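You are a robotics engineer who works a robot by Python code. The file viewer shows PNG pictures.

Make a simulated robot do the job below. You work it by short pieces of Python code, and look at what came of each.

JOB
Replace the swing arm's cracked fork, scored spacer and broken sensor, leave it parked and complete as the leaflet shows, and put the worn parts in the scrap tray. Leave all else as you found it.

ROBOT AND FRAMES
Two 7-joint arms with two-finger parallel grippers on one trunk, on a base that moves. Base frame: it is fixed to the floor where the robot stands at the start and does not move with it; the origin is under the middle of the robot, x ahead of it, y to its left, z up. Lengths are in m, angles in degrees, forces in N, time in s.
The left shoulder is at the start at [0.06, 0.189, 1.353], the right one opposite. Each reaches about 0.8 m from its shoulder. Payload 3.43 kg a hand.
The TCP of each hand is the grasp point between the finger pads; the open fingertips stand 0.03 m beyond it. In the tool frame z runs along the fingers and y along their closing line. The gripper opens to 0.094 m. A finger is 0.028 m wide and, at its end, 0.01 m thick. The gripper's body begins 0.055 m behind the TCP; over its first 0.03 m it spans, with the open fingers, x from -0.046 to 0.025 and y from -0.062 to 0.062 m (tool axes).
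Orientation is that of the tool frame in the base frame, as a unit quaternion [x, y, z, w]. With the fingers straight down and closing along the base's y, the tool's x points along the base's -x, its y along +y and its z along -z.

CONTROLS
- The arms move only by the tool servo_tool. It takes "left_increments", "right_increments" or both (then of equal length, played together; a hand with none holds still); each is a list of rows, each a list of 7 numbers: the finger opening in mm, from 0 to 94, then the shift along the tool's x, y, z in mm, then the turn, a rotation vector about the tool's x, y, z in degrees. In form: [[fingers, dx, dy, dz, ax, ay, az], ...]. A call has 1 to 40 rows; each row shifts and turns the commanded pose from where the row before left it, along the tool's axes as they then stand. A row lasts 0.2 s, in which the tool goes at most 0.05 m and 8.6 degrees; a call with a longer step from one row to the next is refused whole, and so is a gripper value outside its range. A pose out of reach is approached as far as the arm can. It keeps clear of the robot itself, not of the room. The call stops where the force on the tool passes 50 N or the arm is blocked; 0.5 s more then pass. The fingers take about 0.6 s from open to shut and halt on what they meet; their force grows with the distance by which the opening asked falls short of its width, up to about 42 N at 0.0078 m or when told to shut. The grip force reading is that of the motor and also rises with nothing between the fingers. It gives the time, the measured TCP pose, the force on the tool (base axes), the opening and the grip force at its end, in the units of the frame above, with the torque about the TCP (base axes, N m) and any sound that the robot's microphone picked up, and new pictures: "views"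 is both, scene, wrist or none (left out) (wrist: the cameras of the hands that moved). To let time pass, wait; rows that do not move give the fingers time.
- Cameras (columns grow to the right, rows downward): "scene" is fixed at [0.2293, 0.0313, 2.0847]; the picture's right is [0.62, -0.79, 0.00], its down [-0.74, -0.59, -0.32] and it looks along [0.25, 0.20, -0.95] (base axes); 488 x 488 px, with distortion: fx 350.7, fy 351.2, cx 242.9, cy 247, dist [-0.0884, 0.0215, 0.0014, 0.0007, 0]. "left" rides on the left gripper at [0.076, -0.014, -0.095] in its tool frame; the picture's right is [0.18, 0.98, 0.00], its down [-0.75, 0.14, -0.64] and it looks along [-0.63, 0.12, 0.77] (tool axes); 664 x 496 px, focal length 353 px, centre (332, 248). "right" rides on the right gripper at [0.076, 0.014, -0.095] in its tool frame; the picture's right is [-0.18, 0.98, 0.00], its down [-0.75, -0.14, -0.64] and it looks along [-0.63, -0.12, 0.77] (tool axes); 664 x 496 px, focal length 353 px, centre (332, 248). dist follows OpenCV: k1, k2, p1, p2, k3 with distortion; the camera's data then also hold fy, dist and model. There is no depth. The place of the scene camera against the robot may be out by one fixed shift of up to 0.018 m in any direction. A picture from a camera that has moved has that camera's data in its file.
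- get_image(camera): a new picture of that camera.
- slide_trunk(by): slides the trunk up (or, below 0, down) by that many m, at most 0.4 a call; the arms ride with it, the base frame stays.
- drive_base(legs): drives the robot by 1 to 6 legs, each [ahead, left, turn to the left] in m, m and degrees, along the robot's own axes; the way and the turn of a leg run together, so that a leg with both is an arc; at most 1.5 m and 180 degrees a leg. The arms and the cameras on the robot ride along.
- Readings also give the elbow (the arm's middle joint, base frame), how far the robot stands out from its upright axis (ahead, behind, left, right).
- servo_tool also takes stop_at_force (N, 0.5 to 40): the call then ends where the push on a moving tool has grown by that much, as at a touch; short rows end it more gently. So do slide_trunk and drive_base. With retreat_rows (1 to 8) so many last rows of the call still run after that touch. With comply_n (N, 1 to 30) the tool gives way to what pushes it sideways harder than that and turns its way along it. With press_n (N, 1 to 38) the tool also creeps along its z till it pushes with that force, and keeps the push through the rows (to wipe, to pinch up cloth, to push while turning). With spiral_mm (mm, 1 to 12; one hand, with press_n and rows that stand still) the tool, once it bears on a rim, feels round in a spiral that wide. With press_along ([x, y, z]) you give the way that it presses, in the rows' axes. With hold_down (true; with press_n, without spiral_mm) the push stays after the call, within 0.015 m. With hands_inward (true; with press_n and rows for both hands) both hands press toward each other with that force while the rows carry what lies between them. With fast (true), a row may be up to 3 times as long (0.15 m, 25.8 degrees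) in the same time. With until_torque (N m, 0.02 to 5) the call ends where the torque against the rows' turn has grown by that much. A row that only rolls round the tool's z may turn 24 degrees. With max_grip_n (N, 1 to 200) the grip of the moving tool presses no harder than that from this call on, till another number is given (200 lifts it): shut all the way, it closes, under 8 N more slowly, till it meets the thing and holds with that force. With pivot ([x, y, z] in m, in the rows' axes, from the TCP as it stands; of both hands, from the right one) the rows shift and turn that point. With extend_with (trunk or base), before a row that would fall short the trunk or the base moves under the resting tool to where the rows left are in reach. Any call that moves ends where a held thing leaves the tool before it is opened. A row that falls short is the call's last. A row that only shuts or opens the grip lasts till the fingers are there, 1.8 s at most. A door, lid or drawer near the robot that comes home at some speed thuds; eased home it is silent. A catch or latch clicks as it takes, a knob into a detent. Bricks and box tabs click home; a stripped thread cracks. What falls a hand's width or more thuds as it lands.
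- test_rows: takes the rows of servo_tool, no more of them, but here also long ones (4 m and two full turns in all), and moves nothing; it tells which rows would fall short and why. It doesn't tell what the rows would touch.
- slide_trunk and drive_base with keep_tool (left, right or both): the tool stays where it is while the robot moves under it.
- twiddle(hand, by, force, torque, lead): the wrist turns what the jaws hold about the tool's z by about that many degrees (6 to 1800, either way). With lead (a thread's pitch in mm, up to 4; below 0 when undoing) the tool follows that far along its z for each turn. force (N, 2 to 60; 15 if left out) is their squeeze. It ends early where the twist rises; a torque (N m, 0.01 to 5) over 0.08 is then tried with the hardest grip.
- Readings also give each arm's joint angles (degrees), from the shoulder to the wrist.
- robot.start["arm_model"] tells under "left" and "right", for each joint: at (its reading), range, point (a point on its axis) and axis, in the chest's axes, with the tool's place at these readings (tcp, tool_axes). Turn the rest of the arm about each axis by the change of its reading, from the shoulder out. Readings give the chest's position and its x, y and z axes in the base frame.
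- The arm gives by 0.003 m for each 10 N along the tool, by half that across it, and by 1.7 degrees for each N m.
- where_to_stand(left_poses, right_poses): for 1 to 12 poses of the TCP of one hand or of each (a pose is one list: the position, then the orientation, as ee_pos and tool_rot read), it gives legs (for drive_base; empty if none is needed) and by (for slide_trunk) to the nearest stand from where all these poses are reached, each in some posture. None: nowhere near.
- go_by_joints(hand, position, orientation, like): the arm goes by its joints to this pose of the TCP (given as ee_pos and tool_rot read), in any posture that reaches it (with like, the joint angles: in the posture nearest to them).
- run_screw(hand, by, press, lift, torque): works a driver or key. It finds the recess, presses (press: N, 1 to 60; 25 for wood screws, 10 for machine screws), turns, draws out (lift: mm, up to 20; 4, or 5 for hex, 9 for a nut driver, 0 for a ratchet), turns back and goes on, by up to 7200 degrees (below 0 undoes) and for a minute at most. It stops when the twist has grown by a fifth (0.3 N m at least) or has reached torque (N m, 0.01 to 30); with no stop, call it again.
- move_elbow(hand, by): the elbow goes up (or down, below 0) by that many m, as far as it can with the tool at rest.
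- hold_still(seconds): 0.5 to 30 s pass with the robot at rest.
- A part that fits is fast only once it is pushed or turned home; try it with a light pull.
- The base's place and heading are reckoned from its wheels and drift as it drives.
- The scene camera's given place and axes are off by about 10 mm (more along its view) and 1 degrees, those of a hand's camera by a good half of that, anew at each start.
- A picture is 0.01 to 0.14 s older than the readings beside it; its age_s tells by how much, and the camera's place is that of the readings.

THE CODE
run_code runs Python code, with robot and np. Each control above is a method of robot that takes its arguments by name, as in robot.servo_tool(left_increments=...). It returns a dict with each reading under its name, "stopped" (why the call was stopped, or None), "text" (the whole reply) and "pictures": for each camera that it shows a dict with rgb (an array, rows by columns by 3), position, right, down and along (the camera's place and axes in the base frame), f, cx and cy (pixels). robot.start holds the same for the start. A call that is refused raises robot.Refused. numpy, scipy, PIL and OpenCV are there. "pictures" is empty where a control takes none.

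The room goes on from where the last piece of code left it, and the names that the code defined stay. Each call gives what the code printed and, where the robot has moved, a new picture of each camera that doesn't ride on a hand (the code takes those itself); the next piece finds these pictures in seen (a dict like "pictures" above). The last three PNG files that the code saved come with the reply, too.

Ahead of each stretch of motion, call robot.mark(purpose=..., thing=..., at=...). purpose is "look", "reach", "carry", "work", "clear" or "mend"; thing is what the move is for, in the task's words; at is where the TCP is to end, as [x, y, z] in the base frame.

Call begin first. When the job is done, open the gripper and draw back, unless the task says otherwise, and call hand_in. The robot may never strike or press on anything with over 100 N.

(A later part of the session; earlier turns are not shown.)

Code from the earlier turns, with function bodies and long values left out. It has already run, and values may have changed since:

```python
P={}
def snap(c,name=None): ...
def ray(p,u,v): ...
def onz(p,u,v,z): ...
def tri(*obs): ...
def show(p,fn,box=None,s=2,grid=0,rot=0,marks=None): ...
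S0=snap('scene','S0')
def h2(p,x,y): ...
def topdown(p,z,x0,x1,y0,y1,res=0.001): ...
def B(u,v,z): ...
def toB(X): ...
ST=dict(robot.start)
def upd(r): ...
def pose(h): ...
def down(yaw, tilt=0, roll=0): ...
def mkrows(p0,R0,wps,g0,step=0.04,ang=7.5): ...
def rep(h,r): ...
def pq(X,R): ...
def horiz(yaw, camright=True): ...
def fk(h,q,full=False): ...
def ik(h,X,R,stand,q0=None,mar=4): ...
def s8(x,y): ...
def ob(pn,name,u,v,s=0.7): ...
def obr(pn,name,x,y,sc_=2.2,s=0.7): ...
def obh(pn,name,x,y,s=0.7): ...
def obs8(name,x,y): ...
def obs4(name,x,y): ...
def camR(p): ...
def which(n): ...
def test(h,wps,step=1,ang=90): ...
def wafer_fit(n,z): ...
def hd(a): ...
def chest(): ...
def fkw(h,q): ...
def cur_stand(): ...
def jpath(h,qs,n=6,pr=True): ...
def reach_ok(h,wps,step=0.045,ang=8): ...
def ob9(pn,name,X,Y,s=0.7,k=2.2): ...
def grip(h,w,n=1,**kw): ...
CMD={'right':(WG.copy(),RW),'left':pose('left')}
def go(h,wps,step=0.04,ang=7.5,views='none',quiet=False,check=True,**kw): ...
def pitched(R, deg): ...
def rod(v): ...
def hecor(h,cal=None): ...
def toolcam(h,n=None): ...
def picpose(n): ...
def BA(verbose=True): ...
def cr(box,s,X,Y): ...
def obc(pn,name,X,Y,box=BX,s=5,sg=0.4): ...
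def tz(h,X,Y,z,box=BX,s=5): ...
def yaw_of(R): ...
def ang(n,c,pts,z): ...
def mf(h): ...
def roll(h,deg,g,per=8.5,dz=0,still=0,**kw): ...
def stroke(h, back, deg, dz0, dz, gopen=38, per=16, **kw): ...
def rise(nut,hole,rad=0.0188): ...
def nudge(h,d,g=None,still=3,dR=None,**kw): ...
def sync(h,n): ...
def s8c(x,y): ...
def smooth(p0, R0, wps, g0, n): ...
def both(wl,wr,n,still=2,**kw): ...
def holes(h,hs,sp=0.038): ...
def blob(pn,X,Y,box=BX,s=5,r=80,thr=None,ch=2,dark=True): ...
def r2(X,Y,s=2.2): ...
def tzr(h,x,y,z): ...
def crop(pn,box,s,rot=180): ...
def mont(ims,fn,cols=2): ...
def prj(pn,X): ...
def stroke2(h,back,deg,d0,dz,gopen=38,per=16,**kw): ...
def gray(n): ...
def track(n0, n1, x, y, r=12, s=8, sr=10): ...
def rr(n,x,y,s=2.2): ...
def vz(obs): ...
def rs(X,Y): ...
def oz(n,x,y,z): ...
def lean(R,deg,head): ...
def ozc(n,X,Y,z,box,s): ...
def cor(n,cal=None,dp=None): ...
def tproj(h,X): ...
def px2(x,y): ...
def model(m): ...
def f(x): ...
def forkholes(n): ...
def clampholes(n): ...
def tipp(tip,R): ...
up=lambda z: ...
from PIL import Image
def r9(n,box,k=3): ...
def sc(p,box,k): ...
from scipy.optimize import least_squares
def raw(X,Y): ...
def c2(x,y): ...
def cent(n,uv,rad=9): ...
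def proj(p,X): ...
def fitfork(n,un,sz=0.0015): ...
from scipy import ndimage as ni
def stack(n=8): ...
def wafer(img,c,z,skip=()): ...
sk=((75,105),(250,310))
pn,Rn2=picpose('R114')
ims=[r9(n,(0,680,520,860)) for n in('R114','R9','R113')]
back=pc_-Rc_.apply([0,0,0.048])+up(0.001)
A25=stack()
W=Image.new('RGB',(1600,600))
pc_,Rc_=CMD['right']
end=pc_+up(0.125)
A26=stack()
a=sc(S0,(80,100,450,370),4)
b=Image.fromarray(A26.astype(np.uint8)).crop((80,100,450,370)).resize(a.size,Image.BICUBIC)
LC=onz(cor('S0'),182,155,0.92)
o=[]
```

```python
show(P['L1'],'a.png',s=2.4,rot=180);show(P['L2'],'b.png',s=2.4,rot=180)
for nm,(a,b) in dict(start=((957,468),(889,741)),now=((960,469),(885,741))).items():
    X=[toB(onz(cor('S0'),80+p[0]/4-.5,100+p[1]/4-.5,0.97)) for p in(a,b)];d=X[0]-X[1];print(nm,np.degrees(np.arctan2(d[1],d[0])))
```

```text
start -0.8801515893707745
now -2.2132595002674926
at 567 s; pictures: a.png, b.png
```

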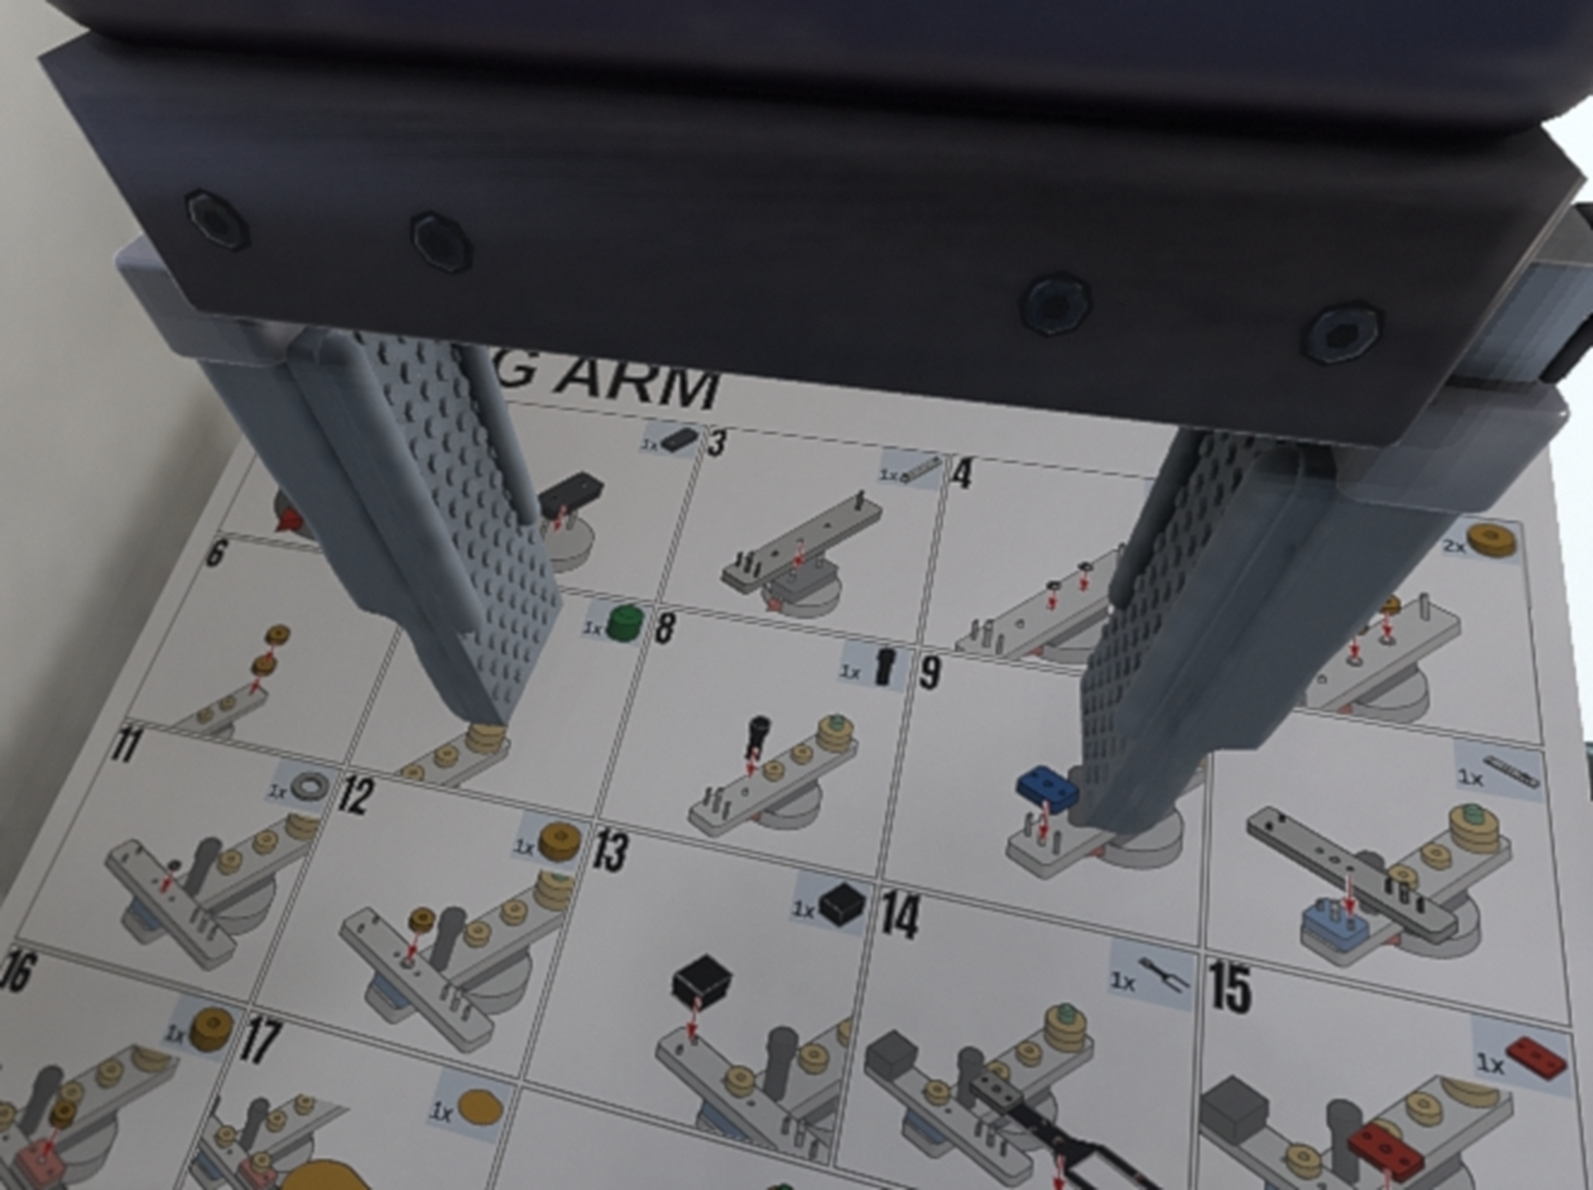

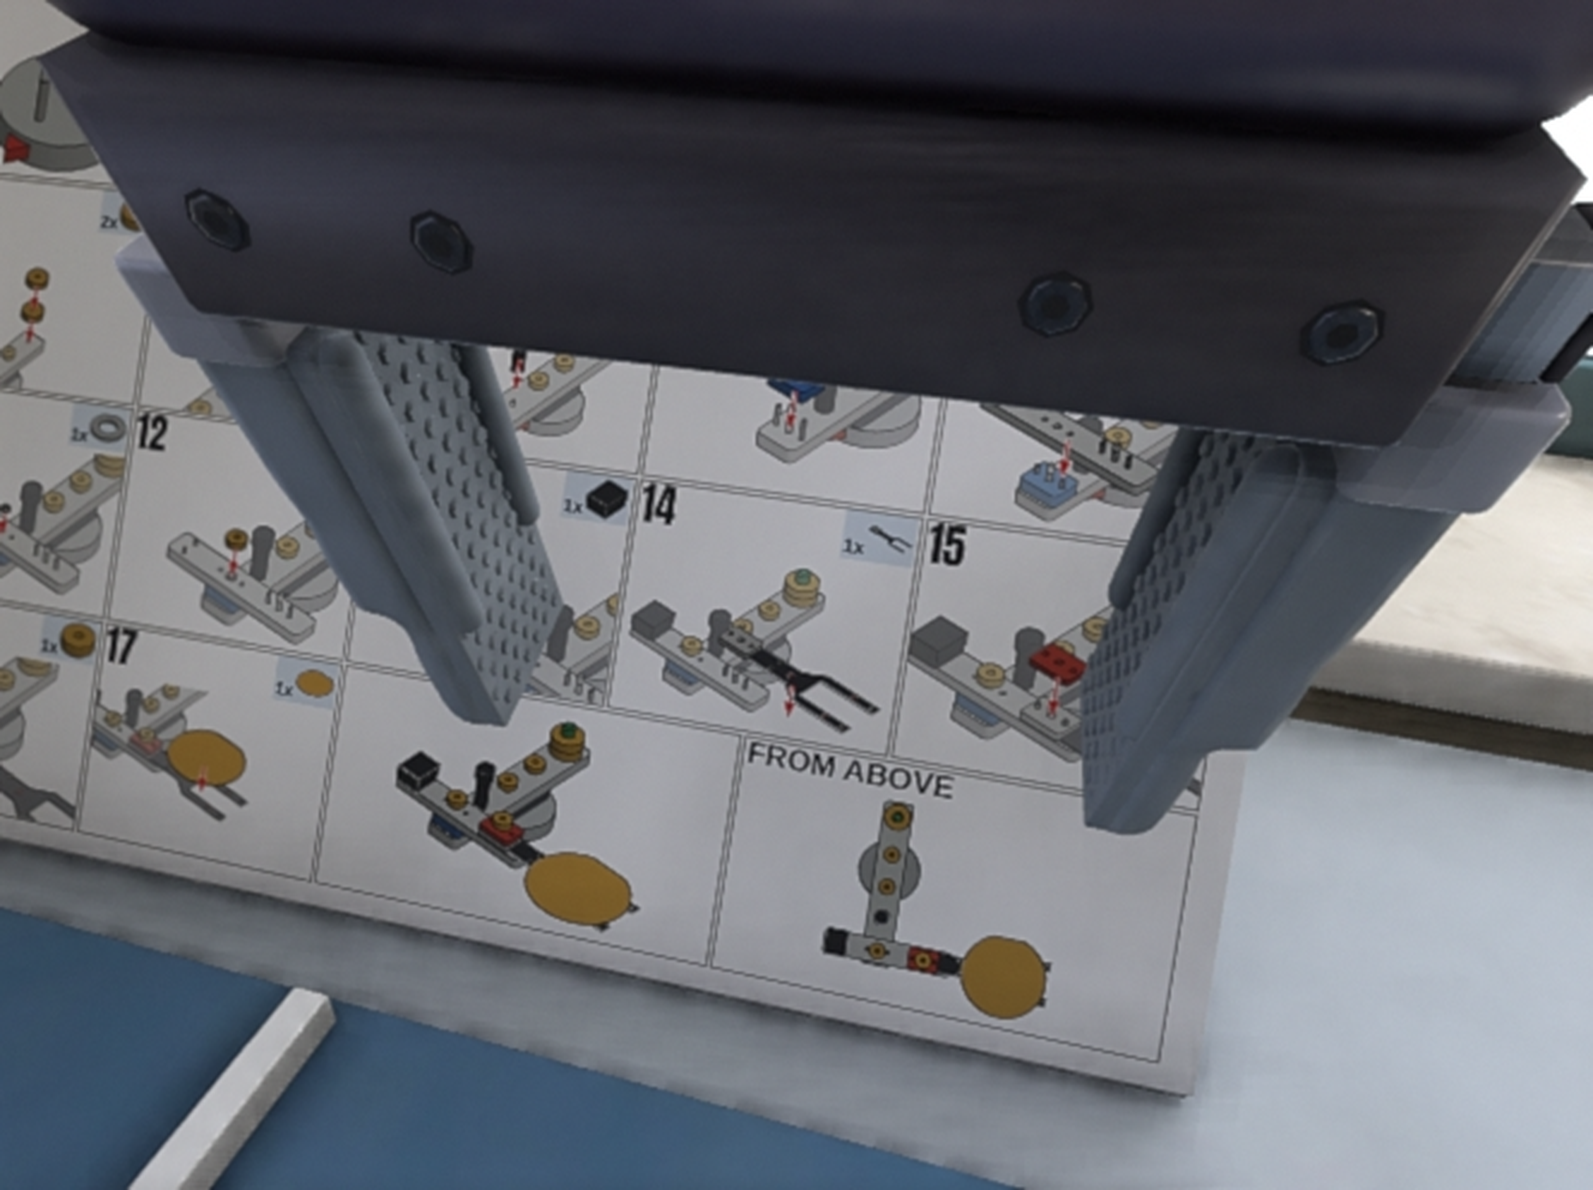

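```python
import cv2
def reg(A,Bm,c,r=6):
    a=A.astype(np.float32);b=Bm.astype(np.float32)
    yy,xx=np.mgrid[-r:r+1,-r:r+1]
    ta=np.stack([ni.map_coordinates(a[...,k],[c[1]+yy,c[0]+xx],order=3) for k in range(3)])
    def f(x):
        tb=np.stack([ni.map_coordinates(b[...,k],[c[1]+yy+x[1],c[0]+xx+x[0]],order=3) for k in range(3)])
        return (ta-tb*x[2]).ravel()
    return least_squares(f,[0.01,0.01,1],diff_step=None,jac='3-point',x_scale=[1,1,.1]).x
pts_={'green':((957,475),.96),'nut1':((933,553),.93),'nut2':((917,617),.93),'knob':((909,668),.98),'linknut':((889,741),.96),'forknut':((995,768),.975),'label':((1070,510),.81),'platform':((1103,413),.93),'cyl':((573,505),.85)}
for k,(p,z) in pts_.items():
    c=(80+p[0]/4-.5,100+p[1]/4-.5);d=reg(S0['rgb'],A26,c)
    X0=toB(onz(cor('S0'),*c,z));X1=toB(onz(cor('S0'),c[0]+d[0],c[1]+d[1],z))
    print(k,d[:2].round(2),X0.round(4),((X1-X0)*1000).round(1))
HF=B(0.565,-0.125,0.87)
o=[]
for n in P:
    if n[0]=='S':continue
    p=cor(n);d=HF-p['position'];z=d@p['along']
    if z>0.05:
        u=proj(p,HF)
        if 20<u[0]<640 and 20<u[1]<480:o.append((n,round(float(z),2),toB(p['position']).round(2).tolist(),u.round().tolist()))
for t in o:print(t)
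```

```text
green [0.37 0.04] [ 0.7366 -0.1578  0.96  ] [ 0.2 -1.3  0. ]
nut1 [-0.02  0.02] [ 0.6722 -0.1554  0.93  ] [-0.1  0.   0. ]
nut2 [-0.02  0.09] [ 0.611  -0.1544  0.93  ] [-0.3 -0.   0. ]
knob [-0.41 -0.12] [ 0.5497 -0.153   0.98  ] [0.1 1.4 0. ]
linknut [-0.67 -0.17] [ 0.491  -0.1525  0.96  ] [-0.   2.3  0. ]
forknut [-0.82  0.72] [ 0.4885 -0.2387  0.975 ] [-3.   2.1  0. ]
label [0.01 0.  ] [ 0.7992 -0.2871  0.81  ] [ 0. -0.  0.]
platform [-0.03 -0.03] [ 0.8465 -0.2773  0.93  ] [0.1 0.1 0. ]
cyl [ 0.   -0.01] [0.6599 0.1773 0.85  ] [0.1 0.  0. ]
('L0', 0.47, [0.33, 0.1, 1.26], [200.0, 223.0])
('R0', 0.43, [0.21, -0.18, 1.21], [524.0, 243.0])
('R3', 0.43, [0.21, -0.18, 1.21], [524.0, 244.0])
('R4', 0.32, [0.48, -0.09, 1.21], [311.0, 87.0])
('R14', 0.34, [0.54, -0.32, 1.14], [337.0, 226.0])
('R15', 0.34, [0.47, -0.32, 1.14], [273.0, 234.0])
('R16', 0.29, [0.48, -0.31, 1.09], [268.0, 264.0])
('R17', 0.29, [0.48, -0.31, 1.09], [261.0, 260.0])
('R18', 0.29, [0.48, -0.31, 1.09], [266.0, 264.0])
('R19', 0.25, [0.52, -0.3, 1.09], [162.0, 198.0])
('R26', 0.3, [0.44, -0.29, 1.09], [344.0, 270.0])
('R27_0', 0.25, [0.53, -0.3, 1.09], [160.0, 188.0])
('R28_0', 0.26, [0.53, -0.3, 1.1], [163.0, 185.0])
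('R31', 0.23, [0.6, -0.39, 0.96], [469.0, 472.0])
('R32', 0.31, [0.48, -0.31, 1.11], [271.0, 249.0])
('R33', 0.29, [0.47, -0.31, 1.08], [263.0, 272.0])
('R34', 0.29, [0.48, -0.31, 1.08], [266.0, 273.0])
('R35', 0.3, [0.48, -0.3, 1.1], [270.0, 255.0])
('R43', 0.27, [0.5, -0.0, 1.14], [445.0, 140.0])
('R44', 0.23, [0.5, -0.01, 1.08], [459.0, 170.0])
('R45', 0.23, [0.5, -0.01, 1.08], [460.0, 168.0])
('R46', 0.24, [0.51, -0.01, 1.1], [446.0, 156.0])
('R51', 0.18, [0.5, -0.08, 1.07], [476.0, 39.0])
('R52_0', 0.18, [0.54, -0.2, 1.08], [200.0, 34.0])
('R52_1', 0.18, [0.55, -0.19, 1.08], [201.0, 36.0])
('R52_2', 0.18, [0.54, -0.2, 1.08], [198.0, 33.0])
('R52_3', 0.19, [0.54, -0.2, 1.09], [202.0, 30.0])
('R55', 0.25, [0.48, -0.22, 1.1], [234.0, 166.0])
('R56', 0.23, [0.48, -0.24, 1.06], [236.0, 226.0])
('R57', 0.23, [0.48, -0.24, 1.06], [236.0, 226.0])
('R58', 0.25, [0.48, -0.24, 1.09], [244.0, 206.0])
('L6', 0.22, [0.48, -0.07, 1.11], [459.0, 93.0])
('R59', 0.42, [0.48, -0.5, 1.1], [320.0, 376.0])
('L7', 0.19, [0.48, -0.08, 1.06], [480.0, 113.0])
('L8', 0.19, [0.48, -0.08, 1.06], [483.0, 113.0])
('L9', 0.22, [0.48, -0.08, 1.1], [460.0, 90.0])
('L17', 0.22, [0.48, -0.07, 1.11], [456.0, 88.0])
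('L18', 0.21, [0.48, -0.08, 1.1], [462.0, 87.0])
('L19', 0.18, [0.48, -0.08, 1.06], [485.0, 111.0])
('R60', 0.42, [0.48, -0.5, 1.1], [321.0, 376.0])
('R70', 0.42, [0.48, -0.5, 1.1], [321.0, 376.0])
('L20', 0.23, [0.48, -0.07, 1.12], [451.0, 89.0])
('R71', 0.26, [0.47, -0.25, 1.09], [242.0, 206.0])
('R72', 0.23, [0.48, -0.25, 1.06], [235.0, 226.0])
('R73', 0.28, [0.48, -0.25, 1.11], [253.0, 196.0])
('L24', 0.23, [0.52, -0.23, 1.1], [210.0, 119.0])
('L25', 0.22, [0.51, -0.23, 1.09], [200.0, 125.0])
('R78', 0.28, [0.5, -0.01, 1.15], [436.0, 129.0])
('R79', 0.24, [0.5, -0.01, 1.09], [457.0, 156.0])
('R80', 0.23, [0.5, -0.01, 1.08], [462.0, 167.0])
('R81', 0.26, [0.51, -0.01, 1.12], [446.0, 142.0])
('R82', 0.22, [0.67, 0.09, 0.96], [232.0, 447.0])
('L39', 0.34, [0.5, -0.38, 1.11], [222.0, 289.0])
('R88', 0.56, [0.41, -0.7, 1.11], [303.0, 443.0])
('L40', 0.34, [0.49, -0.39, 1.1], [217.0, 294.0])
('L41', 0.33, [0.49, -0.39, 1.09], [215.0, 304.0])
('L42', 0.32, [0.49, -0.39, 1.08], [211.0, 314.0])
('L43', 0.35, [0.49, -0.39, 1.11], [221.0, 286.0])
('R89', 0.3, [0.47, -0.3, 1.1], [270.0, 247.0])
('R90', 0.3, [0.47, -0.3, 1.1], [267.0, 258.0])
('R91', 0.28, [0.47, -0.3, 1.08], [265.0, 271.0])
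('R92', 0.31, [0.47, -0.3, 1.11], [273.0, 244.0])
('R93', 0.25, [0.64, -0.39, 0.96], [306.0, 472.0])
('R95', 0.23, [0.54, -0.28, 1.11], [116.0, 98.0])
('R96', 0.22, [0.54, -0.28, 1.09], [108.0, 100.0])
at 567 s; pictures: none, as the robot has not moved
```

Request:
hand_in()

```text
Handed in.
```

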